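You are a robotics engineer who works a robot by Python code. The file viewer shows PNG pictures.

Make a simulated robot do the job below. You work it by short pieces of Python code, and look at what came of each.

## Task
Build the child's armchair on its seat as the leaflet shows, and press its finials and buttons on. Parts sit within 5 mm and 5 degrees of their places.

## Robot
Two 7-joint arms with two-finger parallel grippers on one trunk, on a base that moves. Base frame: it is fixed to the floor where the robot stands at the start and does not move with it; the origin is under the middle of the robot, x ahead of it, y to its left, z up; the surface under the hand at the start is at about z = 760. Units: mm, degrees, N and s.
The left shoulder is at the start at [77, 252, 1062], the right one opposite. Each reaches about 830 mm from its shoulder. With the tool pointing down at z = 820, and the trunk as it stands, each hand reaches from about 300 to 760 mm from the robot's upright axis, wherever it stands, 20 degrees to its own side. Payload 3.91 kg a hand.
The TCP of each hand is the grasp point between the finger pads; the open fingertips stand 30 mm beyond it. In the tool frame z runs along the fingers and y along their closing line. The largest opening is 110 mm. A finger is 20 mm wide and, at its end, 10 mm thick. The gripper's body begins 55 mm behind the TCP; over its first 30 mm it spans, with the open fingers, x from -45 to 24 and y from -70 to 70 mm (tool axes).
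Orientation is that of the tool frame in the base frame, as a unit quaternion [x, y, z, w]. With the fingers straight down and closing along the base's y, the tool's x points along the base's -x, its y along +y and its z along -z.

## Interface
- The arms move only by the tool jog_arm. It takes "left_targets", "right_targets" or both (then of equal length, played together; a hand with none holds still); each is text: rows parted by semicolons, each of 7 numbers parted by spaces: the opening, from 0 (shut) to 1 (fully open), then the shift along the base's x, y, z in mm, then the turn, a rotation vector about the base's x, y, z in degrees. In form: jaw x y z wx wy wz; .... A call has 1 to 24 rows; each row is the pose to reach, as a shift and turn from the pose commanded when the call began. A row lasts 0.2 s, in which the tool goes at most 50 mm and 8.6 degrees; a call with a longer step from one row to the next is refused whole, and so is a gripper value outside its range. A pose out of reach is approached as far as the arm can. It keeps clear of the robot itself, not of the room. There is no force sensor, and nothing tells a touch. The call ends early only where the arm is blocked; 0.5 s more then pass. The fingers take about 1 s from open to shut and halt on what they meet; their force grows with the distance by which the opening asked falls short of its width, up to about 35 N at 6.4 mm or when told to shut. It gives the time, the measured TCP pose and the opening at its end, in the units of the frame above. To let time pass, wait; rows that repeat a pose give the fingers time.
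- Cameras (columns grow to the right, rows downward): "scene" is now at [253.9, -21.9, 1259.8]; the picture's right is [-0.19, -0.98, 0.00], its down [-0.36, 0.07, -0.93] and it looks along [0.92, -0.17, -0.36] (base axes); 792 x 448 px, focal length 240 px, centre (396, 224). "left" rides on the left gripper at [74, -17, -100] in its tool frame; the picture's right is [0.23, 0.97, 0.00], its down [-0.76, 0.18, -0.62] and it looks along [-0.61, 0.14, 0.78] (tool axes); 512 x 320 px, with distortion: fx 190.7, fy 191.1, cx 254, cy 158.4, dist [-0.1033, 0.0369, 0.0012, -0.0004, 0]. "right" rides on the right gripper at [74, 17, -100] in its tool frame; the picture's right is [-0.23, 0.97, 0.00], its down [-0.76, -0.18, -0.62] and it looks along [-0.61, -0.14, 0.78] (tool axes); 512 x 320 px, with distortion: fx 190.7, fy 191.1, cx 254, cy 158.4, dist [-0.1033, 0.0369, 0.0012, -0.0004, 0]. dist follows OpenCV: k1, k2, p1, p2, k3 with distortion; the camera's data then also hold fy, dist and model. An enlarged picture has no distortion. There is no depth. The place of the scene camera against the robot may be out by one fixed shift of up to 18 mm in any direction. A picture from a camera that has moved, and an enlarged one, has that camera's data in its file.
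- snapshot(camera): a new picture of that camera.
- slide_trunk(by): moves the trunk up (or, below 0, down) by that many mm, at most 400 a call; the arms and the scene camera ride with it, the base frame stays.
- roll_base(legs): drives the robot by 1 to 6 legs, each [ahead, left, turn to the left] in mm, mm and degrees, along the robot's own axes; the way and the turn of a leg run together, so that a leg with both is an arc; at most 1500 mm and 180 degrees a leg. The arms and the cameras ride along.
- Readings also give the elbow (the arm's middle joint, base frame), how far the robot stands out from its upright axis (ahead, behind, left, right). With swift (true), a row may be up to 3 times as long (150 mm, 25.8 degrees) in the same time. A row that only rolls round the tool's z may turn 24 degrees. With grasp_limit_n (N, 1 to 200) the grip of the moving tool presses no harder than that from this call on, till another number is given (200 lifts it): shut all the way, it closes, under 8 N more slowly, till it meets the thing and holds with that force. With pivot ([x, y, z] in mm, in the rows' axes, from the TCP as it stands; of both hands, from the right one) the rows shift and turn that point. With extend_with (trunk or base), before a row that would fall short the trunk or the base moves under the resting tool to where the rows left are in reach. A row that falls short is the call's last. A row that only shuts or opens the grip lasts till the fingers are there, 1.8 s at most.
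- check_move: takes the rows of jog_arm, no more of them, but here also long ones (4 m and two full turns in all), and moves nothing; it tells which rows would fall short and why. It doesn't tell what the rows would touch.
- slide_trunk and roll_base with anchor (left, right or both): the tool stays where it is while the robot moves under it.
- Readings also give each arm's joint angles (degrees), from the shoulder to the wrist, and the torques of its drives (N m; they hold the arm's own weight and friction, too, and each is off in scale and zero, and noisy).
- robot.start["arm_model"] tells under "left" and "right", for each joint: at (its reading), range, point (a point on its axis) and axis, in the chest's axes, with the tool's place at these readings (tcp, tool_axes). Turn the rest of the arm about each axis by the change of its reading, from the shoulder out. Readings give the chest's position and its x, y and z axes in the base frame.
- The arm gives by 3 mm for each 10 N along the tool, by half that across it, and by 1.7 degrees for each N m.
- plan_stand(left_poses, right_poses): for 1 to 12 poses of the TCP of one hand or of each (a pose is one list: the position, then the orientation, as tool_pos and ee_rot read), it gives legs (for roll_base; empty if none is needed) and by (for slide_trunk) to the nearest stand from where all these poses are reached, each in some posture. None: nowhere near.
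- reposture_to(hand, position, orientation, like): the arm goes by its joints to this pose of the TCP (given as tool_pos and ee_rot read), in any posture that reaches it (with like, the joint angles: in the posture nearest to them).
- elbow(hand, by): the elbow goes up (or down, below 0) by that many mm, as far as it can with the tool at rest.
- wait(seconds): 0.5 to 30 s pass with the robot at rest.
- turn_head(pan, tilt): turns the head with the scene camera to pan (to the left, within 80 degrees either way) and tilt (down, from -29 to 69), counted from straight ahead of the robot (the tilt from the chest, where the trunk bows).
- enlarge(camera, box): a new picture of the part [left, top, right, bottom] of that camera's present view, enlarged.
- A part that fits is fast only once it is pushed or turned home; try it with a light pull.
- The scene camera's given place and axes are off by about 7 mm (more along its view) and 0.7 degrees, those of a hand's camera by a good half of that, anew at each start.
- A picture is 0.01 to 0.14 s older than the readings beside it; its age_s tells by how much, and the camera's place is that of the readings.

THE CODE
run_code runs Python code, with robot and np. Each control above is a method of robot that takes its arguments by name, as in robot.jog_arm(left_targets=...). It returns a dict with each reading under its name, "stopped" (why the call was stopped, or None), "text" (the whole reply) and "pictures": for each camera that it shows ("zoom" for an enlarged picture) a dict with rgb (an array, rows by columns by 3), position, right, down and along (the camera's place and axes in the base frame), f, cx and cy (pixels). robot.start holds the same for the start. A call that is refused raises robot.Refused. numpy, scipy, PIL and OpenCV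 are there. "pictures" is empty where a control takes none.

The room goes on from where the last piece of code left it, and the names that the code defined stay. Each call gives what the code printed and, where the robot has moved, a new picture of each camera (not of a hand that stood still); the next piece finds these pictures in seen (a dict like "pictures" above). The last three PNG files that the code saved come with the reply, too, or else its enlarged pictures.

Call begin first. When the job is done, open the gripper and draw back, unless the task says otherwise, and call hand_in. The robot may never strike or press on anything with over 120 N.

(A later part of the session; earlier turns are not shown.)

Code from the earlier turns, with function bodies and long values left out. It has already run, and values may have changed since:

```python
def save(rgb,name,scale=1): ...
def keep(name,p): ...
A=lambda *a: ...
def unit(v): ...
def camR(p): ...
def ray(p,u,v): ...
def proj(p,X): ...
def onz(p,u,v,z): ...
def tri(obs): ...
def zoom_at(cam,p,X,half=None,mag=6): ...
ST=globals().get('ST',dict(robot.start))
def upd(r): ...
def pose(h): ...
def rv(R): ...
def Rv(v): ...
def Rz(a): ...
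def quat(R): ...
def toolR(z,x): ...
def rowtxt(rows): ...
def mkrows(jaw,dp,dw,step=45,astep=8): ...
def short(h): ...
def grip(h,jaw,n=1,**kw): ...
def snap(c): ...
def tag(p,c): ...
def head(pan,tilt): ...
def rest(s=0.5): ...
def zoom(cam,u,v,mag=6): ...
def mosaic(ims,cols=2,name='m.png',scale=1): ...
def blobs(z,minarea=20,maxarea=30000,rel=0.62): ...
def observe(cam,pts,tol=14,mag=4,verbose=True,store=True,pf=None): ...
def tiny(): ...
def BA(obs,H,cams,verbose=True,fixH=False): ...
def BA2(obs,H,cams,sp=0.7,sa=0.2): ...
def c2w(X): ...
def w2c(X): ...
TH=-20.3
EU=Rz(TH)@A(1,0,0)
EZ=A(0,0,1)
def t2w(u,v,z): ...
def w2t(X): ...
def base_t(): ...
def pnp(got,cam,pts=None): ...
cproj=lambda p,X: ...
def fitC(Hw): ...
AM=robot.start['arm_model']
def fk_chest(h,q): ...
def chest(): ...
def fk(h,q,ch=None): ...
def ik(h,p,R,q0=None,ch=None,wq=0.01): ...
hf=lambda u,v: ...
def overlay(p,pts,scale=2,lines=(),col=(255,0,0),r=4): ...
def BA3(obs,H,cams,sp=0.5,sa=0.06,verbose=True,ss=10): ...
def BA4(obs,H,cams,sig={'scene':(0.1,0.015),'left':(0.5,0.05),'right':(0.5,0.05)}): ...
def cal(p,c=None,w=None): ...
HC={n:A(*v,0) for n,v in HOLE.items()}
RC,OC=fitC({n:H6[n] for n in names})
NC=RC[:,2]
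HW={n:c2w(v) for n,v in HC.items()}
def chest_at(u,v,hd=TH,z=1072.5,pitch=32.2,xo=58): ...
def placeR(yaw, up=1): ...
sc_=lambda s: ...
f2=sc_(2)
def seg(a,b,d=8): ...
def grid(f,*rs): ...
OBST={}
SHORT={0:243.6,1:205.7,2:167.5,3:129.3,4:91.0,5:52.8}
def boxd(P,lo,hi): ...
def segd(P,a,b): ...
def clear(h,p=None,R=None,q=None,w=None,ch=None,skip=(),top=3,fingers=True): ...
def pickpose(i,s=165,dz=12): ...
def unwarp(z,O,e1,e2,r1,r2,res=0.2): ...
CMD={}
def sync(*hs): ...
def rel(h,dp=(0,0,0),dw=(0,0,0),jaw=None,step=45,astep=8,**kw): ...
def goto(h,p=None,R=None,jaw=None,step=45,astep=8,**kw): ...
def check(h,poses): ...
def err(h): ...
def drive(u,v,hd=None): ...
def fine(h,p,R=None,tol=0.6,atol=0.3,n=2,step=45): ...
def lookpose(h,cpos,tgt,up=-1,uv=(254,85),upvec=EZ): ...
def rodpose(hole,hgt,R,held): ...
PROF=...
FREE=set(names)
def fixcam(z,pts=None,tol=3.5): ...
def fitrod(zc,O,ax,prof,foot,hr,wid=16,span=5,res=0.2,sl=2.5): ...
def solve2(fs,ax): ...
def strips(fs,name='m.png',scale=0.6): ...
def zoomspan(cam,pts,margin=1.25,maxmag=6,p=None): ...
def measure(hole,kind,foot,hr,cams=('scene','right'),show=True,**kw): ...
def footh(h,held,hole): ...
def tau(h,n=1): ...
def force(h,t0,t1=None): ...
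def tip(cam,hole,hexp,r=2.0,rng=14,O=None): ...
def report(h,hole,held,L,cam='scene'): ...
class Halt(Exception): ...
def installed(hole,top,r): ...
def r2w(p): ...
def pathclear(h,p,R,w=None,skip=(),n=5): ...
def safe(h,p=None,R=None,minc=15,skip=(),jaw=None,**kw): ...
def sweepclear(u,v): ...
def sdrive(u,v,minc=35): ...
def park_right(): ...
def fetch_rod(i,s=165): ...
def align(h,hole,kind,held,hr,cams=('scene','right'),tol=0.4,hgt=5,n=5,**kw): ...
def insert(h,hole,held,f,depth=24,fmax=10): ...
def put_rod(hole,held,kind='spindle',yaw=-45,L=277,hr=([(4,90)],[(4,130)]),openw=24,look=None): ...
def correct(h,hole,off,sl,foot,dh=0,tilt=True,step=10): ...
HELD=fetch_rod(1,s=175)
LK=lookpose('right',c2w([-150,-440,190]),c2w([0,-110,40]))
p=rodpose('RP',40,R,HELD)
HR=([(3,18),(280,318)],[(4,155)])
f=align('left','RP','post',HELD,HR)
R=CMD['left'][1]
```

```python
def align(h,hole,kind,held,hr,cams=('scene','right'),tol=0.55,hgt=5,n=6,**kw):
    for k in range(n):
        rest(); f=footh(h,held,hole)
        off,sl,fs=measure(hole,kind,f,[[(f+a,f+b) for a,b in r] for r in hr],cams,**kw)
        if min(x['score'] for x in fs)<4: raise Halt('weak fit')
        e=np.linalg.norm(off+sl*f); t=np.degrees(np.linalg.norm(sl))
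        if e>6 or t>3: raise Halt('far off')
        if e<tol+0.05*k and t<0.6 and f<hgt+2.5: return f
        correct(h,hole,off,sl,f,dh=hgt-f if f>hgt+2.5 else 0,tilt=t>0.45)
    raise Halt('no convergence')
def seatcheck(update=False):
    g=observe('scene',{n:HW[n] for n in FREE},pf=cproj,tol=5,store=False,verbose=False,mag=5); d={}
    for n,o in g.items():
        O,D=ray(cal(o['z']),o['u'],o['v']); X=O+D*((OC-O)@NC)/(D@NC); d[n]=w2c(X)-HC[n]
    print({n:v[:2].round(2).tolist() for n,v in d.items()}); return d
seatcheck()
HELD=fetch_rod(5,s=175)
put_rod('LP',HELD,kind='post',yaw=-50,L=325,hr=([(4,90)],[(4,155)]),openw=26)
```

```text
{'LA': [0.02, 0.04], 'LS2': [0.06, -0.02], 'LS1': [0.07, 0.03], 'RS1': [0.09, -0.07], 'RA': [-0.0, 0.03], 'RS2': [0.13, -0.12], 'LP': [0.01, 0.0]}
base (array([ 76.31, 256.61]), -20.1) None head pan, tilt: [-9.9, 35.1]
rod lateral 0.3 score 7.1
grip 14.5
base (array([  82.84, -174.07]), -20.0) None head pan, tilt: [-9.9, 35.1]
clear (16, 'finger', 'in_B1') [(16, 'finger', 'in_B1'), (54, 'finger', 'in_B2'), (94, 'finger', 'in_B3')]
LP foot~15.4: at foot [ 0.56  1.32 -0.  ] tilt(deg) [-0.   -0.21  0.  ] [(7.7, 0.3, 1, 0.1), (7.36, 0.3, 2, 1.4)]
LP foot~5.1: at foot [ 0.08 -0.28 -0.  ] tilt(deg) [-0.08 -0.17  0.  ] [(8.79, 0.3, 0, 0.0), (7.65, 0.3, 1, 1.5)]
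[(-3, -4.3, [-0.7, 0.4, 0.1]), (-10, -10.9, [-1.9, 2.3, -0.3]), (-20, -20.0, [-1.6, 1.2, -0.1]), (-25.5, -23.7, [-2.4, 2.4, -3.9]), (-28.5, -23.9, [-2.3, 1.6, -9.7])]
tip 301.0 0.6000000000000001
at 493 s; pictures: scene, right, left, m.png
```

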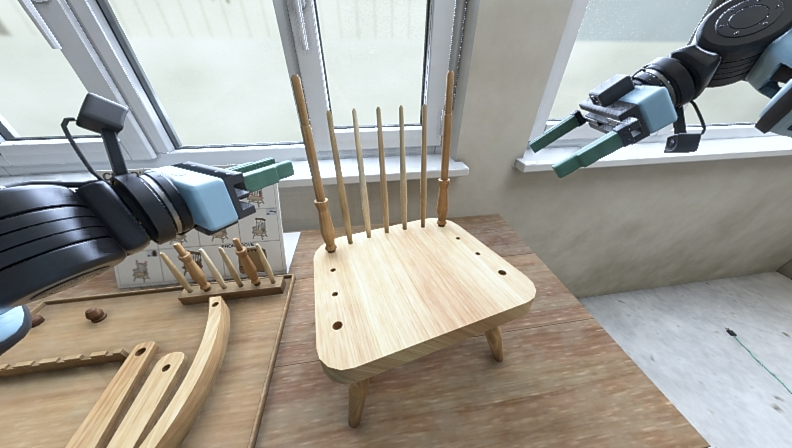

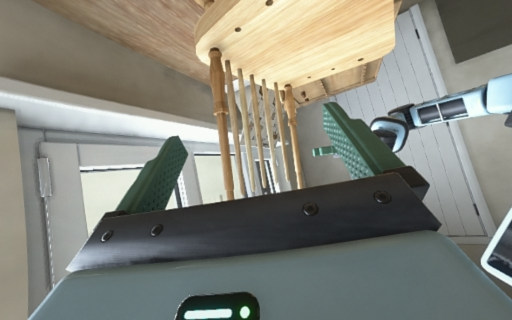

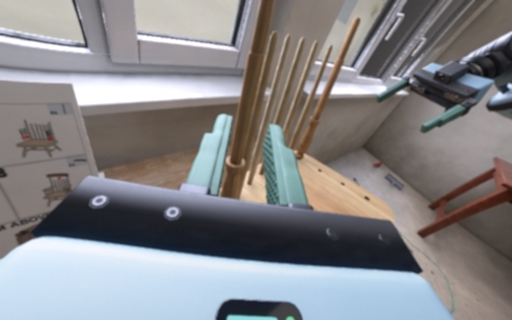

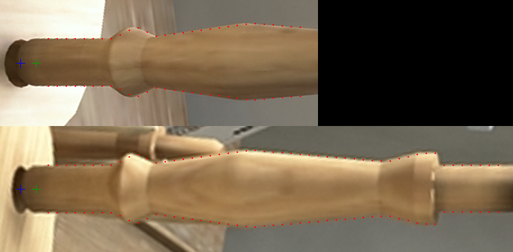

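```python
def pitchR(fr,yaw,pitch,up=1):
    return fr@Rz(yaw)@Rv([0,pitch,0])@toolR([1,0,0],[0,0,up])
RTB=Rz(TH)
def short_pose(i,z=890,yaw=0,pitch=45,zt=15):
    R=pitchR(RTB,yaw,pitch); return t2w(778.3,SHORT[i],z)-R[:,2]*zt,R
for i in (1,4):
    OBST['short%d'%i]=(seg(t2w(778.3,SHORT[i],790),t2w(778.3,SHORT[i],898),4),11.5)
    OBST['shortT%d'%i]=(seg(t2w(778.3,SHORT[i],900),t2w(778.3,SHORT[i],936),4),5.8)
LTR=lambda: (r2w([520,200,1170]),pitchR(RTB,-25,45))
park_right(); safe('left',*LTR()); sdrive(80,20)
p,R=short_pose(5); print(clear('left',p,R,w=19,skip=['short5']))
print(safe('left',p-R[:,2]*60+A(0,0,60),R,jaw=19/110)); print(safe('left',p-R[:,2]*50,R,skip=['short5'])); fine('left',p-R[:,2]*50,R,tol=1.0,n=1)
print(short('left'))
z=cal(zoom('left',250,110,2.2)); save(overlay(z,[t2w(778.3,v,z_) for v in SHORT.values() for z_ in (890,918.5)],2),'a.png')
```

```text
base (array([83.7, 21.9]), -20.0) None head pan, tilt: [-9.9, 35.1]
[(1, 'finger', 'short4'), (6, 'finger', 'shortT4'), (43, 'body', 'short3')]
(51, 'finger', 'shortT4')
(20, 'finger', 'shortT4')
left p=[ 705.6 -205.3  937.2] z=[ 0.67 -0.24 -0.7 ] x=[ 0.66 -0.24  0.71] w=19.0 q=[115.3, 15.6, -90.7, 88.0, 42.0, -76.3, -101.3] elbow=[559.7, 150.8, 1083.0]
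at 504 s; pictures: scene, right, left, a.png
```

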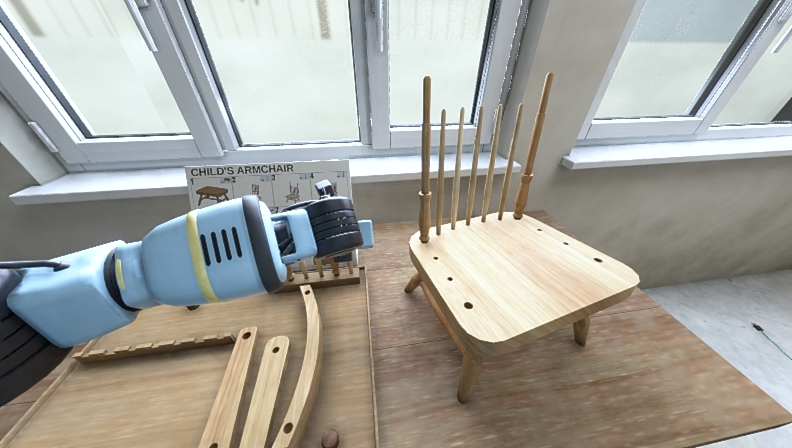

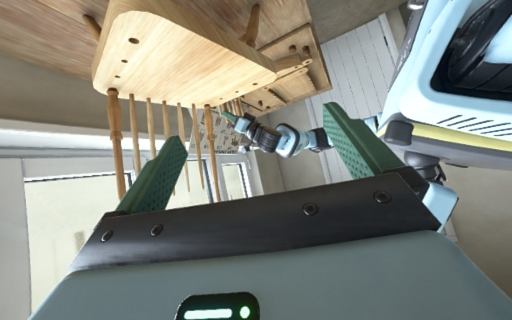

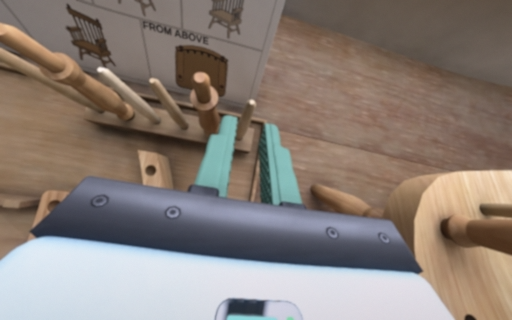

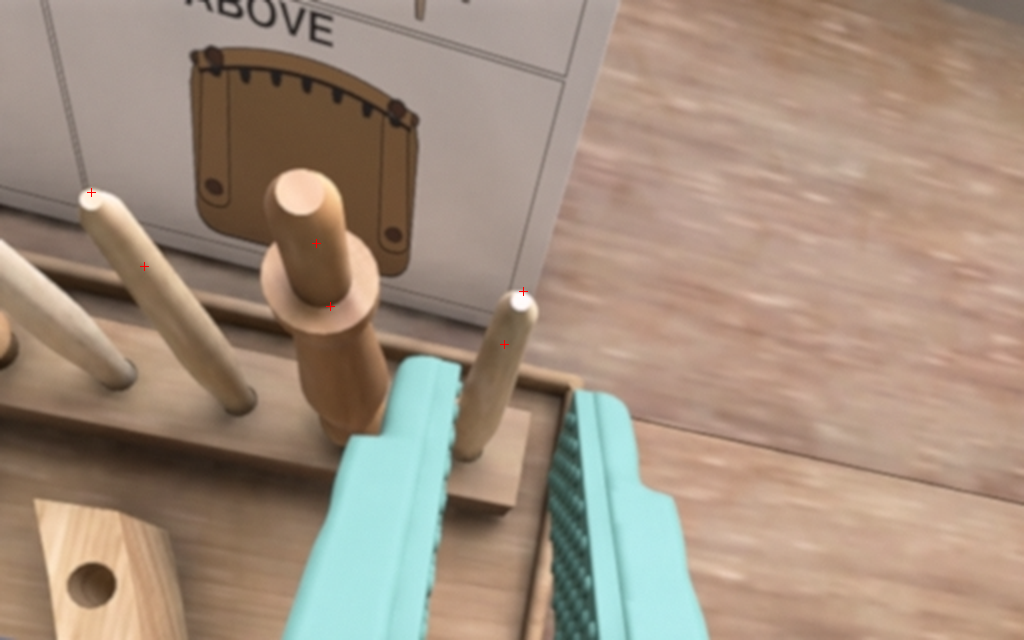

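```python
tp,tR=pose('left')
def intool(z,u,v,x):
    o,d=ray(z,u,v); o=tR.T@(o-tp); d=tR.T@d; return o+d*(x-o[0])/d[0]
for q in [(459,365),(397,363),(348,436),(383,436),(577,391),(672,497),(287,638)]: print(q,intool(z,*f2(*q),10))
def grab_short(i,z=890,zt=17,wo=19,lo=6,hi=13):
    p,R=short_pose(i,z,zt=zt)
    fine('left',p-R[:,2]*50,R,tol=1.2,n=1)
    rel('left',R[:,2]*50,step=12); grip('left',0); rest(); gp=pose('left'); w=ST['left_width']; print('grip',w,err('left'))
    if not lo<w<hi: raise Halt('grip')
    t0=tau('left'); rel('left',[0,0,12],step=4); F=force('left',t0); print('lift force',F)
    if np.linalg.norm(F)>6: raise Halt('lift force')
    rel('left',[0,0,28],step=7); rel('left',A(0,0,130)-EU*20,step=35); OBST.pop('short%d'%i,None); OBST.pop('shortT%d'%i,None)
    held=gp[1].T@(t2w(778.3,SHORT[i],771)-gp[0]); held[1]=0
    return held,gp[1].T@EZ
HELD=grab_short(5); print(HELD); rest()
tp,tR=pose('left'); z=cal(zoomspan('scene',[tp+tR@HELD[0],tp+tR@(HELD[0]+HELD[1]*150)]))
save(overlay(z,[tp+tR@HELD[0],tp+tR@(HELD[0]+HELD[1]*147.5)],1.2),'a.png')
```

```text
(459, 365) [10.   -9.76 27.5 ]
(397, 363) [ 10.   -19.98  23.55]
(348, 436) [ 10.   -23.63  -1.31]
(383, 436) [ 10.   -18.93   0.44]
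(577, 391) [10.   11.34 26.98]
(672, 497) [10.   24.78 -0.95]
(287, 638) [ 10.   -22.7  -40.76]
grip 8.3 (array([ 0.86,  0.74, -0.24]), array([0.41, 0.08, 0.34]))
lift force [ 0.01  0.4  -0.09]
(array([-84.73,   0.  , 100.62]), array([ 0.71, -0.  , -0.71]))
at 512 s; pictures: scene, left, a.png
```

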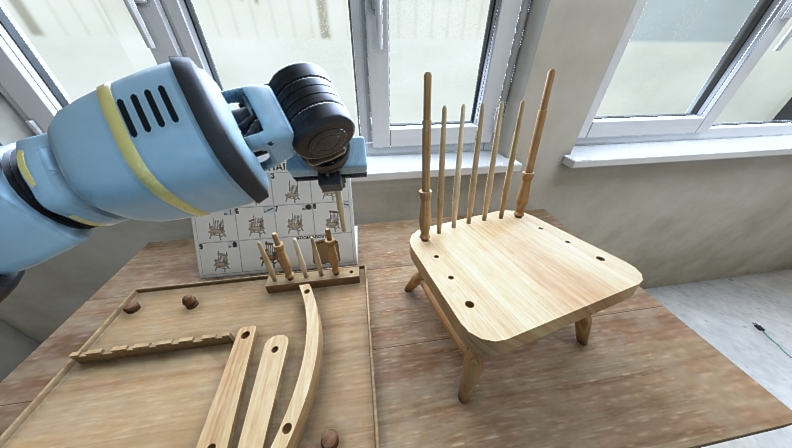

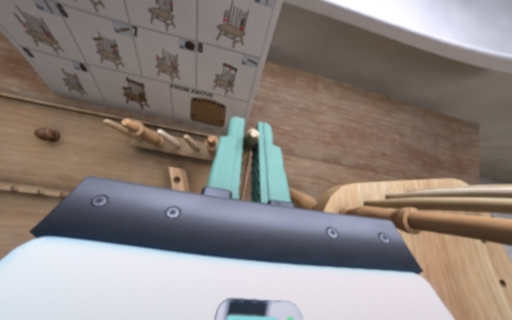

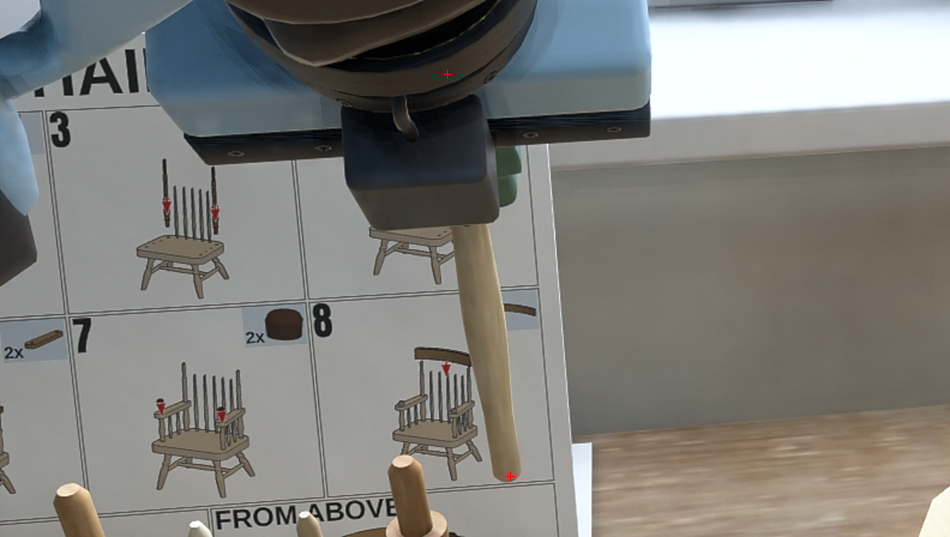

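```python
PROF['short']=([0,1.5,24,62,100,143,147.5],[3.4,4.7,4.75,6.25,5.3,3.6,1.8])
def hover_short(hole,held,yaw,look,vb):
    safe('left',*LTR()); sdrive(80,vb)
    safe('right',*look)
    R=pitchR(RC,yaw,45); p=rodpose(hole,60,R,held); q,e=ik('left',p,R)
    print('final',clear('left',p-NC*84,R,w=20,top=4))
    pre=w2c(p); pre[0]=min(pre[0],-120); pre[2]+=(75 if hole[0]=='R' else 10)
    print(safe('left',c2w(pre),R)); print(safe('left',p,R,step=25)); goto('left',p-NC*45,step=15); rest()
LKR=lookpose('right',c2w([-110,-450,170]),c2w([-110,-130,40]))
hover_short('RS2',HELD,-45,LKR,-200)
f=footh('left',HELD,'RS2'); HRS=([(4,70)],[(4,95)])
off,sl,fs=measure('RS2','short',f,[[(f+a,f+b) for a,b in r] for r in HRS])
```

```text
base (array([  76.61, -197.59]), -19.9) None head pan, tilt: [-9.9, 35.1]
Traceback (most recent call last):
  File "code57", line 11, in <module>
    hover_short('RS2',HELD,-45,LKR,-200)
    ~~~~~~~~~~~^^^^^^^^^^^^^^^^^^^^^^^^^
  File "code57", line 5, in hover_short
    safe('right',*look)
    ~~~~^^^^^^^^^^^^^^^
  File "code46", line 17, in safe
    if 'every row' not in c: raise Halt(c)
                             ^^^^^^^^^^^^^
Halt: right hand would fall short: row 1 (row 1: joint 5, 6 at its end (1 is at the shoulder); short by 41.0 mm and 5.0 degrees; no clear posture reaches the last pose from here; it does with the base 100.0 mm ahead and 0.0 to the left; it does with the tool turned by [-2.0, -19.0, -23.0] degrees about the base axes; with extend_with the robot looks for a place from which the rows are in reach)
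at 517 s; pictures: scene, right, left
```

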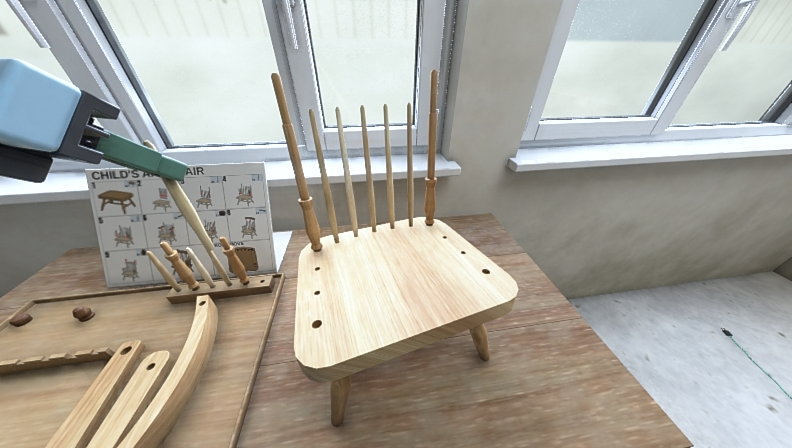

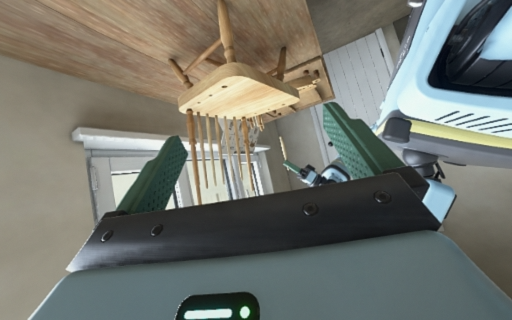

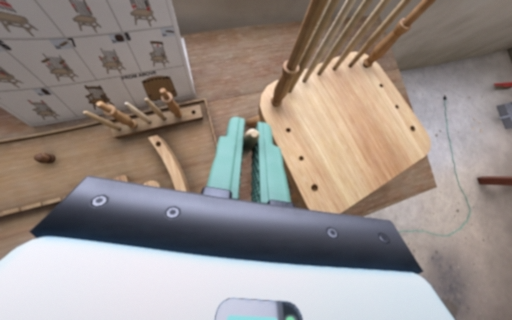

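```python
def findlook(h,cpos,tgt,uvs=((254,85),(290,70),(330,55),(220,70),(290,120),(360,45),(180,60)),up=-1):
    for uv in uvs:
        L=lookpose(h,cpos,tgt,up,uv); q,e=ik(h,*L); rg=np.array(AM[h]['range']); m=np.minimum(q-rg[:,0],rg[:,1]-q).min()
        if e<0.5 and m>3 and 'every row' in check(h,[L]): print('look',uv,w2t(L[0]),q.round()); return L
    raise Halt('no look pose')
LKR=findlook('right',c2w([-190,-440,180]),c2w([-110,-130,40]))
def hover_short(hole,held,yaw,look):
    safe('right',*look)
    R=pitchR(RC,yaw,45); p=rodpose(hole,60,R,held); q,e=ik('left',p,R)
    print('final',clear('left',p-NC*84,R,w=20,top=4))
    pre=w2c(p); pre[0]=min(pre[0],-120); pre[2]+=(75 if hole[0]=='R' else 10)
    print(safe('left',c2w(pre),R)); print(safe('left',p,R,step=25)); goto('left',p-NC*45,step=15); rest()
hover_short('RS2',HELD,-45,LKR)
f=footh('left',HELD,'RS2'); HRS=([(4,70)],[(4,95)])
off,sl,fs=measure('RS2','short',f,[[(f+a,f+b) for a,b in r] for r in HRS])
```

```text
look (254, 85) [ 662.01 -580.03 1123.68] [ -40.  130.   81.   49.  145. -103.  -80.]
final [(26, 'finger', 'in_RP'), (41, 'cam', 'in_B5'), (50, 'body', 'in_B4'), (74, 'body', 'in_B3')]
Traceback (most recent call last):
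  File "code58", line 14, in <module>
    hover_short('RS2',HELD,-45,LKR)
    ~~~~~~~~~~~^^^^^^^^^^^^^^^^^^^^
  File "code58", line 13, in hover_short
    print(safe('left',c2w(pre),R)); print(safe('left',p,R,step=25)); goto('left',p-NC*45,step=15); rest()
          ~~~~^^^^^^^^^^^^^^^^^^^
  File "code46", line 17, in safe
    if 'every row' not in c: raise Halt(c)
                             ^^^^^^^^^^^^^
Halt: left hand would fall short: row 1 (row 1: the arm would meet the robot's body; short by 14.0 mm and 0.0 degrees; the last pose is in reach with the trunk moved by 50.0 mm; with extend_with the robot looks for a place from which the rows are in reach)
at 519 s; pictures: scene, right
```

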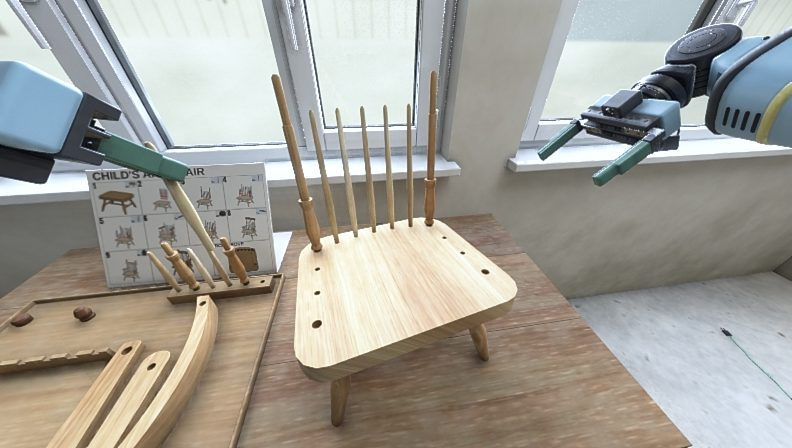

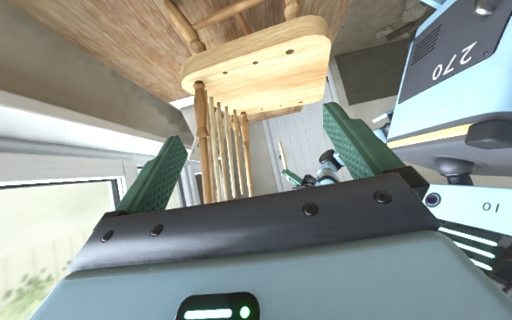

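```python
def hover_short(hole,held,yaw,look,via=(),h0=50):
    if look is not None: safe('right',*look)
    R=pitchR(RC,yaw,45); p=rodpose(hole,h0,R,held)
    print('final',clear('left',p-NC*(h0+24),R,w=20,top=4),check('left',[(p,R),(p-NC*(h0+30),R)]))
    for v in via: print(safe('left',c2w(v)-R@held[0],R))
    print(safe('left',p,R,step=25)); goto('left',p-NC*(h0-15),step=15); rest()
hover_short('RS2',HELD,-45,None,via=[(-100,100,55),(-90,-90,55)])
f=footh('left',HELD,'RS2'); HRS=([(4,70)],[(4,95)])
off,sl,fs=measure('RS2','short',f,[[(f+a,f+b) for a,b in r] for r in HRS])
```

```text
final [(26, 'finger', 'in_RP'), (41, 'cam', 'in_B5'), (50, 'body', 'in_B4'), (74, 'body', 'in_B3')] every row is in reach
(64, 'cam', 'in_LP')
(63, 'body', 'in_LP')
(31, 'cam', 'in_RP')
RS2 foot~15.1: at foot [-0.53  0.41  0.  ] tilt(deg) [ 0.01 -0.35 -0.  ] [(10.47, 0.3, 2, 0.1), (7.49, 0.3, 3, 1.3)]
at 524 s; pictures: scene, left, m.png
```

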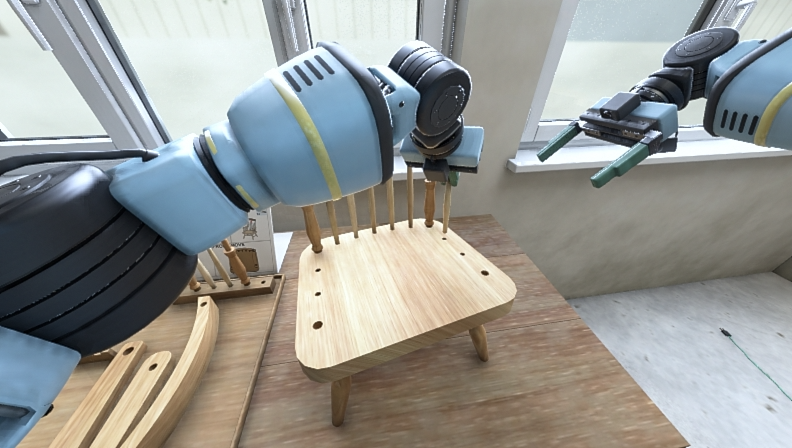

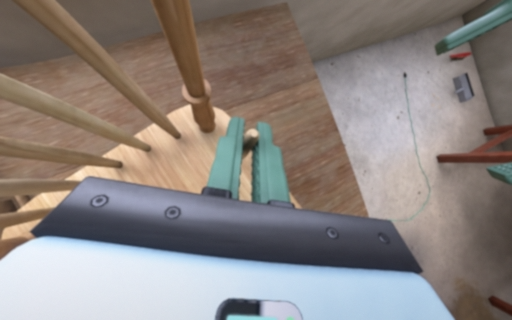

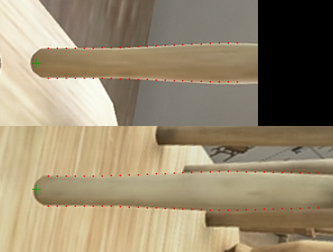

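```python
PROF['short']=([0,1.5,24,52,100,143,147.5],[3.4,4.8,4.85,6.3,5.3,3.6,1.8])
def finish_short(hole,held,kind='short',L=147.5,openw=22,hr=HRS):
    f=align('left',hole,kind,held,hr); insert('left',hole,held,f,fmax=6)
    grip('left',openw/110); rest()
    R=CMD['left'][1]; rel('left',-R[:,2]*45,step=10); rel('left',-R[:,2]*15+NC*25,step=25); rest()
    installed(hole,L-24,6.3 if kind=='short' else 11.5)
def fetch_short(i,vb_back,**kw):
    safe('left',*LTR()); park_right(); sdrive(80,SHORT[i]-60)
    p,R=short_pose(i,kw.get('z',890),zt=kw.get('zt',17)); wo=kw.get('wo',19)
    safe('left',p-R[:,2]*60+A(0,0,70),R,jaw=wo/110); safe('left',p-R[:,2]*50,R,skip=['short%d'%i,'shortT%d'%i],minc=8)
    held=grab_short(i,**kw)
    safe('left',*LTR()); sdrive(80,vb_back); return held
finish_short('RS2',HELD)
safe('left',c2w([-110,60,185]),CMD['left'][1]); rest(); print(tip('scene','RS2',123.5)[:2])
HELD=fetch_short(3,-200)
hover_short('RS1',HELD,-45,LKR,via=[(-120,100,55)])
f=footh('left',HELD,'RS1'); off,sl,fs=measure('RS1','short',f,[[(f+a,f+b) for a,b in r] for r in HRS])
```

```text
RS2 foot~15.2: at foot [-0.49 -0.01  0.  ] tilt(deg) [0.13 0.23 0.  ] [(10.57, 0.15, 2, 0.1), (7.4, 0.15, 4, 1.3)]
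RS2 foot~5.4: at foot [-0.56  0.29 -0.  ] tilt(deg) [ 0.1   0.06 -0.  ] [(11.24, 0.15, 1, 0.1), (7.99, 0.15, 4, 1.3)]
RS2 foot~3.8: at foot [ 0.48 -0.32  0.  ] tilt(deg) [-0.19  0.44 -0.  ] [(11.08, 0, 1, 0.1), (8.14, 0.3, 4, 1.6)]
[(-3, -2.1, [-0.1, -0.0, -0.3]), (-10, -8.3, [0.6, 1.1, -0.2]), (-20, -19.8, [0.4, 0.1, 0.7]), (-25.5, -25.7, [1.1, 1.3, -1.1]), (-28.5, -26.5, [0.1, 0.9, -2.1])]
more -27.56706620138206 [-0.54  0.52 -7.91]
(120.5, 0.2)
base (array([81.91, 65.38]), -19.8) None head pan, tilt: [-9.9, 35.1]
grip 8.1 (array([ 0.06, -0.62, -0.72]), array([-0.12,  0.23, -0.09]))
lift force [-0.01  0.39 -0.15]
base (array([  79.31, -199.69]), -20.0) None head pan, tilt: [-9.9, 35.1]
final [(29, 'finger', 'in_RS2'), (78, 'finger', 'seat'), (85, 'cam', 'in_RP'), (101, 'cam', 'in_B5')] every row is in reach
(84, 'cam', 'in_LP')
(51, 'finger', 'in_RS2')
RS1 foot~13.6: at foot [ 0.73 -0.45  0.  ] tilt(deg) [-0.37  0.63  0.  ] [(9.2, 0, 1, 0.1), (8.0, 0.3, 4, 2.1)]
at 570 s; pictures: scene, left, m.png
```

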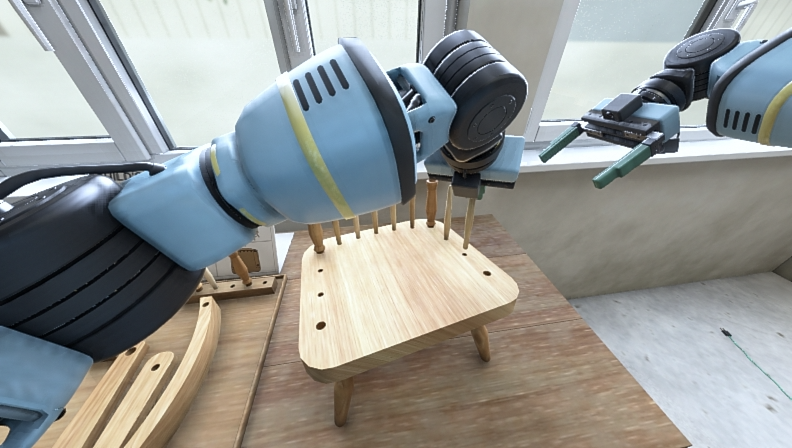

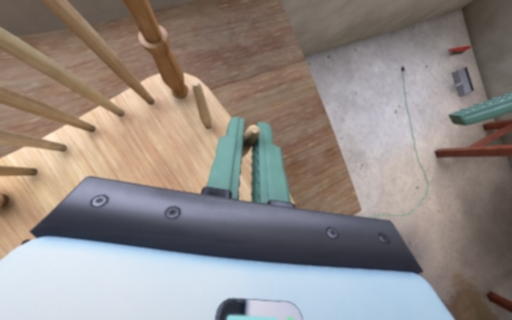

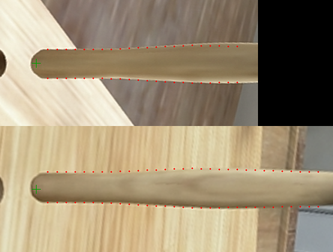

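```python
def finish_short(hole,held,kind='short',top=120.5,openw=22,hr=HRS,depth=26.5):
    f=align('left',hole,kind,held,hr); insert('left',hole,held,f,depth=depth,fmax=6)
    grip('left',openw/110); rest()
    R=CMD['left'][1]; rel('left',-R[:,2]*45,step=10); rel('left',-R[:,2]*15+NC*25,step=25); rest()
    installed(hole,top,6.3 if kind=='short' else 11.5)
finish_short('RS1',HELD)
safe('left',c2w([-130,100,185]),CMD['left'][1]); rest(); print(tip('scene','RS1',120.5)[:2])
HELD=fetch_short(2,-150)
LKL=findlook('right',c2w([-290,-200,170]),c2w([-110,135,40]))
hover_short('LS2',HELD,-45,LKL,via=[(-100,180,55)])
f=footh('left',HELD,'LS2'); off,sl,fs=measure('LS2','short',f,[[(f+a,f+b) for a,b in r] for r in HRS]); print([f_['e']@RC for f_ in fs])
```

```text
RS1 foot~13.7: at foot [ 0.63 -0.55  0.  ] tilt(deg) [-0.52  0.8  -0.  ] [(9.19, 0, 1, 0.1), (8.31, 0, 3, 2.0)]
RS1 foot~7.7: at foot [-0.19 -0.11 -0.  ] tilt(deg) [ 0.25 -0.01  0.  ] [(9.97, 0, 0, 0.0), (8.68, 0.3, 4, 1.9)]
RS1 foot~2.4: at foot [ 0.08  0.28 -0.  ] tilt(deg) [-0.16 -0.55  0.  ] [(9.95, 0, 1, 0.1), (8.9, 0, 3, 1.9)]
[(-3, -2.2, [0.6, -0.1, 0.4]), (-10, -9.4, [1.0, -0.3, -0.0]), (-22.5, -21.3, [0.8, -0.3, -1.0]), (-28.0, -25.2, [0.7, 0.4, -5.8]), (-31.0, -24.9, [0.7, 0.6, -10.8])]
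(121.1, 0.0)
base (array([ 79.79, 110.87]), -20.2) None head pan, tilt: [-9.9, 35.1]
grip 8.5 (array([ 0.27, -1.06,  0.5 ]), array([-0.12, -0.19,  0.16]))
lift force [-0.32  0.66  0.39]
base (array([  82.84, -149.01]), -20.0) None head pan, tilt: [-9.9, 35.1]
look (254, 85) [ 546.97 -371.02 1131.4 ] [-22. 112.  71. 111. 142. -60. -41.]
final [(26, 'finger', 'in_LP'), (61, 'finger', 'in_B1'), (80, 'finger', 'seat'), (96, 'finger', 'in_B2')] every row is in reach
(86, 'finger', 'in_LP')
(31, 'finger', 'in_LP')
LS2 foot~15.6: at foot [ 1.53 -0.29 -0.  ] tilt(deg) [ 0.26 -0.14 -0.  ] [(9.36, 0, 1, 0.1), (10.04, 0.3, 2, 2.2)]
[array([0.07, 1.  , 0.  ]), array([-0.82,  0.57, -0.  ])]
at 615 s; pictures: scene, right, left, m.png
```

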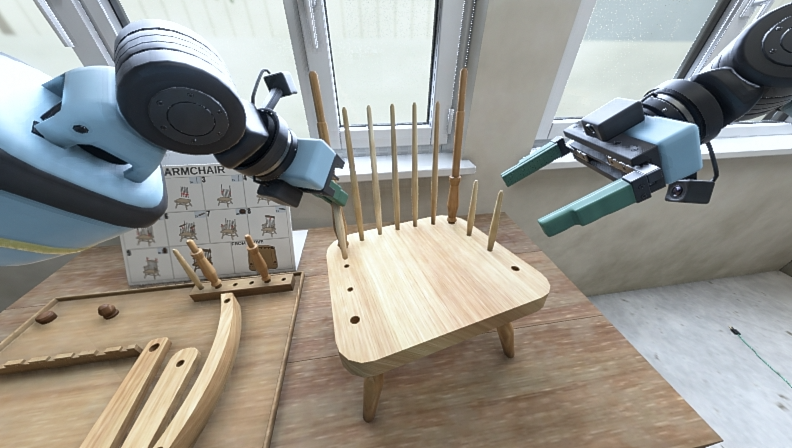

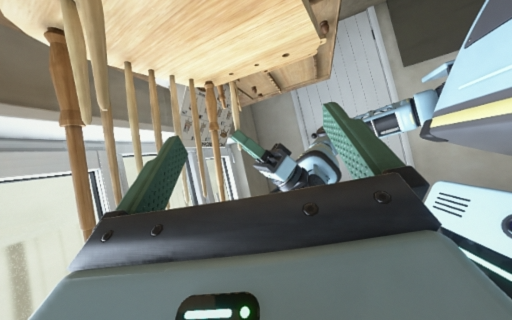

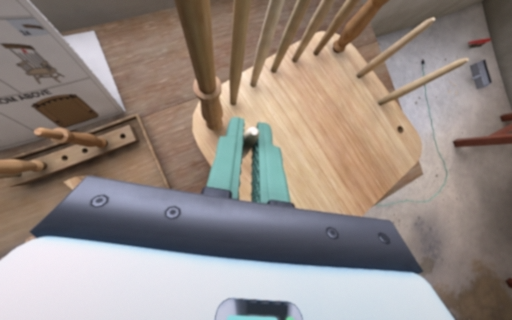

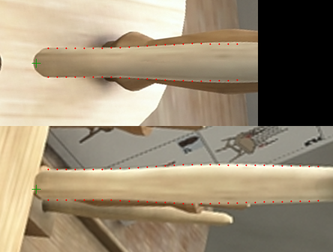

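```python
finish_short('LS2',HELD,depth=25.5); print(tip('scene','LS2',120.5)[:2])
HELD=fetch_short(0,-150)
hover_short('LS1',HELD,-45,LKL,via=[(-140,180,55)])
finish_short('LS1',HELD,depth=25.5); print(tip('scene','LS1',120.5)[:2])
```

```text
LS2 foot~15.8: at foot [ 1.44 -0.47 -0.  ] tilt(deg) [ 0.33 -0.03 -0.  ] [(9.27, 0.15, 1, 0.1), (9.98, 0.3, 2, 2.2)]
LS2 foot~4.9: at foot [-0.36  0.45 -0.  ] tilt(deg) [ 0.51 -0.04  0.  ] [(9.48, 0.15, 0, 0.0), (8.55, 0.3, 2, 2.2)]
[(-3, -2.8, [0.2, 0.3, 0.4]), (-10, -11.2, [-0.2, 0.6, -0.1]), (-21.5, -23.3, [-0.5, 0.2, 0.5]), (-27.0, -26.5, [-1.0, 0.9, -2.0]), (-30.0, -26.7, [-0.2, 0.3, -7.7])]
(131.9, -1.0)
base (array([ 76.51, 179.7 ]), -19.6) None head pan, tilt: [-9.9, 35.1]
grip 9.1 (array([-0.04, -1.21,  0.  ]), array([ 0.07, -0.22, -0.01]))
lift force [-0.14  0.51  0.57]
base (array([  77.51, -147.57]), -20.0) None head pan, tilt: [-9.9, 35.1]
final [(32, 'finger', 'in_LS2'), (78, 'finger', 'seat'), (89, 'finger', 'in_LP'), (117, 'finger', 'in_B1')] every row is in reach
(88, 'finger', 'in_LS2')
(55, 'finger', 'in_LS2')
LS1 foot~16.1: at foot [ 0.71 -0.11 -0.  ] tilt(deg) [ 0.38  0.11 -0.  ] [(11.26, 0, 1, 0.1), (8.84, 0.15, 2, 0.3)]
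LS1 foot~3.6: at foot [0.08 0.37 0.  ] tilt(deg) [ 0.48  0.03 -0.  ] [(11.84, 0, 0, 0.0), (9.31, 0.15, 2, 0.4)]
[(-3, -4.8, [0.1, 0.4, 0.1]), (-10, -10.1, [0.4, 0.1, 0.3]), (-21.5, -21.4, [0.1, 0.1, -0.4]), (-27.0, -27.6, [0.0, 0.5, -0.8]), (-30.0, -27.6, [0.3, -0.1, -6.1])]
(120.4, 0.2)
at 672 s; pictures: scene, left, m.png
```

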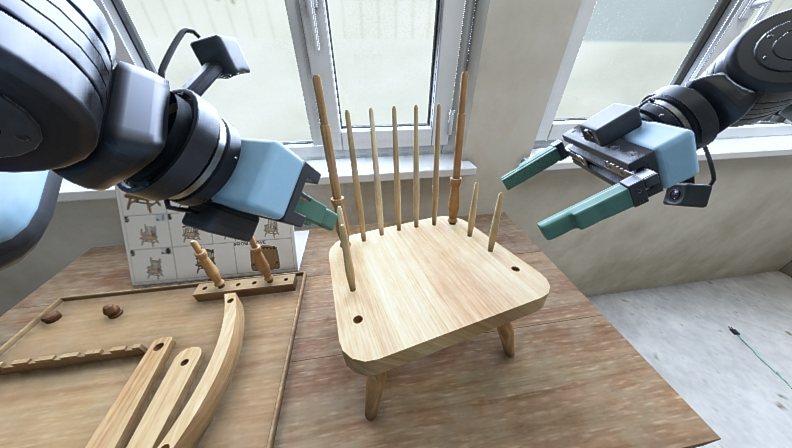

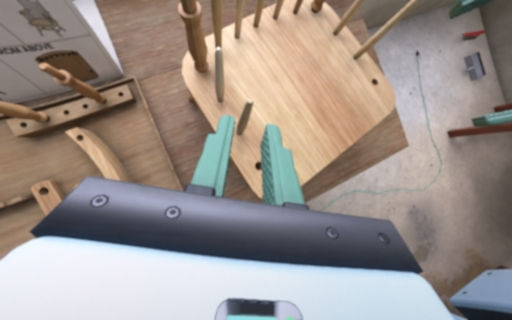

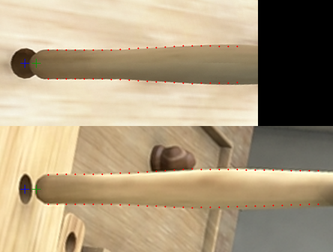

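```python
print(tip('right','LS2',120.5)[:2],tip('right','LS1',120.5)[:2])
PROF['apost']=([0,2,26,33,40,70,116,128,134,134.1,163,167],[5,6.6,6.6,10.5,7.6,11.5,8.3,11,11,5.75,5.75,3.5])
HELD=fetch_short(4,-200,z=927,zt=19,wo=26,lo=9,hi=13)
LKR2=findlook('right',c2w([-220,-450,180]),c2w([-170,-140,40]))
hover_short('RA',HELD,-50,LKR2,via=[(-200,200,45),(-200,60,45)],h0=40)
f=footh('left',HELD,'RA'); HRA=([(4,90)],[(4,130)]); off,sl,fs=measure('RA','apost',f,[[(f+a,f+b) for a,b in r] for r in HRA]); print([f_['e']@RC for f_ in fs])
```

```text
(121.2, 0.8) (121.1, 0.8)
base (array([79.72, 30.34]), -19.9) None head pan, tilt: [-9.9, 35.1]
grip 10.6 (array([-1.1 , -0.14,  0.47]), array([-0.01, -0.06, -0.04]))
lift force [-0.68  0.04  0.44]
base (array([  78.22, -199.34]), -20.0) None head pan, tilt: [-10.0, 35.1]
look (254, 85) [ 623.23 -594.73 1127.11] [ -33.  124.   69.   58.  151. -104.  -85.]
final [(32, 'finger', 'in_RS1'), (86, 'fore', 'in_LS1'), (91, 'finger', 'in_RS2'), (117, 'upper', 'seat')] every row is in reach
(105, 'finger', 'in_LS1')
(91, 'finger', 'in_LS1')
(71, 'finger', 'in_RS1')
RA foot~14.5: at foot [-1.08  3.02  0.  ] tilt(deg) [ 0.19 -0.62  0.  ] [(8.31, 0.3, 1, 0.1), (9.13, 0.15, 2, 1.2)]
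[array([0.72, 0.7 , 0.  ]), array([-0.99,  0.12, -0.  ])]
at 701 s; pictures: scene, right, left, m.png
```

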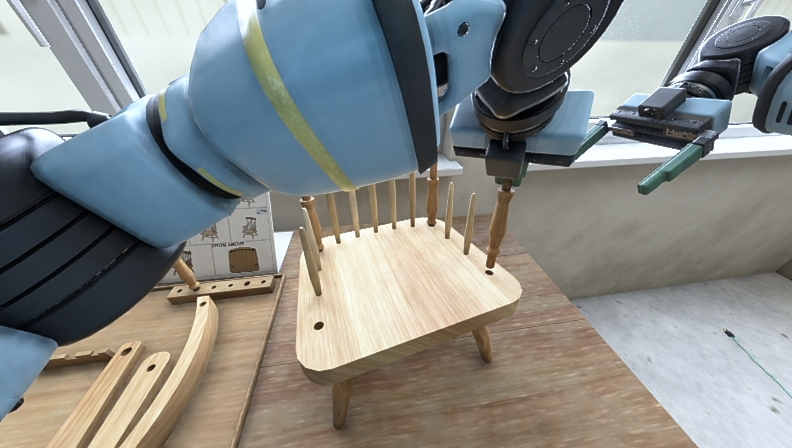

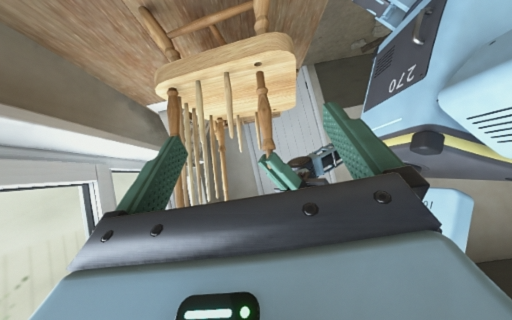

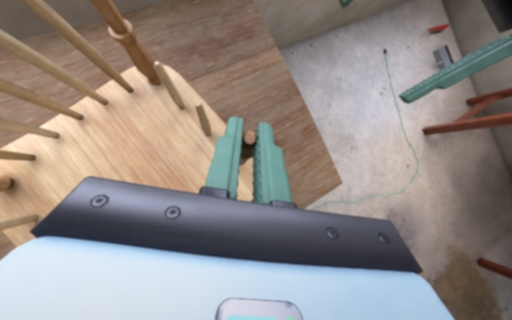

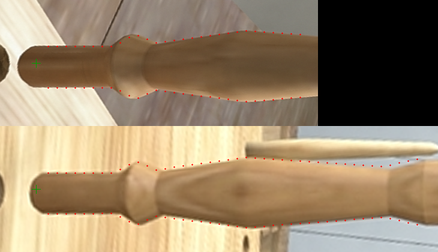

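```python
finish_short('RA',HELD,kind='apost',top=144,openw=26,hr=HRA,depth=25)
print(short('left'))
safe('left',c2w([-205,60,205]),CMD['left'][1]); safe('left',c2w([-205,220,205]),CMD['left'][1]); rest(); print(tip('scene','RA',144)[:2])
HELD=fetch_short(1,-150,z=927,zt=19,wo=26,lo=9,hi=13)
LKL2=findlook('right',c2w([-340,-190,190]),c2w([-160,140,40]))
hover_short('LA',HELD,-50,LKL2,via=[(-200,200,45)],h0=40)
f=footh('left',HELD,'LA'); off,sl,fs=measure('LA','apost',f,[[(f+a,f+b) for a,b in r] for r in HRA]); print([f_['e']@RC for f_ in fs])
```

```text
RA foot~14.6: at foot [-1.02  2.64 -0.  ] tilt(deg) [ 0.27 -0.34 -0.  ] [(8.75, 0.3, 1, 0.0), (8.62, 0.15, 2, 1.1)]
RA foot~5.5: at foot [-0.13 -0.3   0.  ] tilt(deg) [ 0.2  -0.27  0.  ] [(9.48, 0.3, 0, 0.0), (10.1, 0.15, 1, 1.0)]
[(-3, -3.5, [0.1, -0.4, -0.1]), (-10, -10.2, [0.3, -0.4, 0.2]), (-21, -21.6, [0.0, 0.0, 0.1]), (-26.5, -24.3, [0.0, -0.0, -2.9]), (-29.5, -25.3, [-0.2, -0.2, -8.9])]
left p=[ 398.  -543.5 1170. ] z=[ 0.29 -0.59 -0.75] x=[ 0.43 -0.62  0.65] w=26.0 q=[134.5, -5.5, -66.7, 84.4, 72.1, -84.8, -126.7] elbow=[435.1, -166.5, 1189.6]
(139.6, 0.5)
base (array([ 80.78, 148.55]), -19.9) None head pan, tilt: [-9.9, 35.1]
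grip 10.3 (array([-1.19, -0.6 , -0.23]), array([-0.08, -0.09, -0.2 ]))
lift force [0.96 0.15 0.44]
base (array([  82.58, -149.75]), -19.7) None head pan, tilt: [-9.9, 35.1]
look (254, 85) [ 498.27 -370.95 1150.33] [ -7. 109.  62. 119. 143. -62. -34.]
final [(32, 'finger', 'in_LS1'), (91, 'finger', 'in_LS2'), (117, 'finger', 'seat'), (146, 'cam', 'in_LP')] every row is in reach
(111, 'finger', 'in_LS1')
(72, 'finger', 'in_LS1')
LA foot~15.0: at foot [ 2.03 -0.45 -0.  ] tilt(deg) [-0.08 -0.08 -0.  ] [(12.05, 0.15, 1, 0.1), (8.24, 0.15, 1, 1.7)]
[array([0.05, 1.  , 0.  ]), array([-0.9 ,  0.43, -0.  ])]
at 747 s; pictures: scene, right, left, m.png
```

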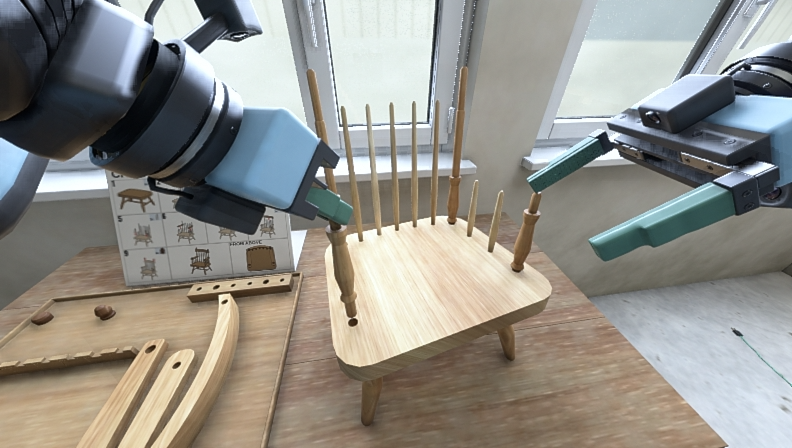

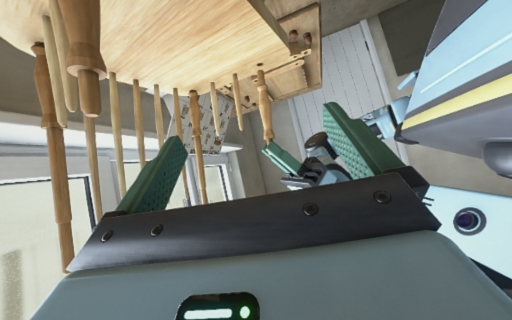

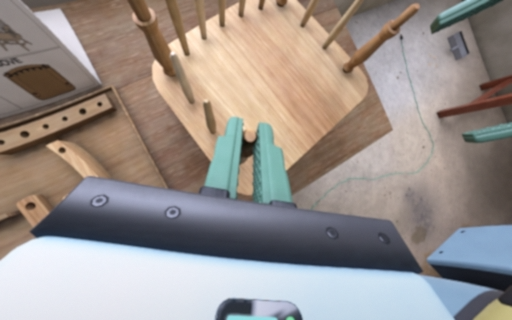

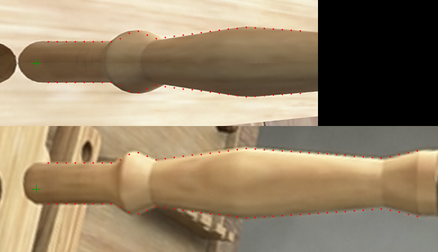

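```python
finish_short('LA',HELD,kind='apost',top=144,openw=26,hr=HRA,depth=25)
safe('left',*LTR()); rest()
vs=[]
for n,hh in (('LA',143),('LS1',121),('LS2',121),('LP',111)):
    a,c,v=tip('right',n,hh); vs.append(v); print(n,a,c)
park_right()
for n,hh in (('RA',143),('RS1',121),('RS2',121),('RP',111)):
    a,c,v=tip('scene',n,hh); vs.append(v); print(n,a,c)
mosaic(vs,8,'a.png',0.6)
sdrive(80,100); head(0,50)
safe('left',t2w(600,240,930),toolR([0,0,-1],EU),jaw=1.0); rest()
p=snap('left'); z=keep('arms_l',zoom('left',*cproj(p,t2w(560,235,784))[0],1.7)); save(z['rgb'],'b.png',2)
```

```text
LA foot~15.1: at foot [ 1.94 -0.44  0.  ] tilt(deg) [-0.07 -0.08  0.  ] [(12.1, 0.15, 1, 0.1), (8.34, 0.15, 1, 1.6)]
LA foot~3.9: at foot [-1.11 -0.23 -0.  ] tilt(deg) [-0.07 -0.12 -0.  ] [(12.48, 0.3, 0, 0.0), (7.38, 0.3, 0, 0.0)]
LA foot~4.0: at foot [-0.38 -0.71 -0.  ] tilt(deg) [ 0.12 -0.09 -0.  ] [(12.13, 0.3, 0, 0.0), (7.81, 0.15, 0, 0.0)]
LA foot~4.4: at foot [-0.    0.11  0.  ] tilt(deg) [ 0.08 -0.    0.  ] [(12.36, 0.3, 0, 0.0), (7.7, 0.15, 0, 0.0)]
[(-3, -1.8, [-1.0, 0.8, 0.1]), (-10, -10.2, [-0.1, 0.2, 0.2]), (-21, -21.2, [-0.3, 0.5, 0.7]), (-26.5, -23.9, [-0.2, 0.3, -4.2]), (-29.5, -24.0, [-0.2, -0.8, -10.1])]
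LA 143.7 -0.7000000000000001
LS1 122.3 1.1
LS2 134.4 2.4000000000000004
LP 110.1 -1.6
RA 139.8 0.5
RS1 120.9 0.6000000000000001
RS2 120.6 0.2
RP 106.9 1.2000000000000002
base (array([82.06, 96.67]), -19.8) None head pan, tilt: [-9.9, 35.1]
at 774 s; pictures: scene, right, left, m.png, a.png, b.png
```

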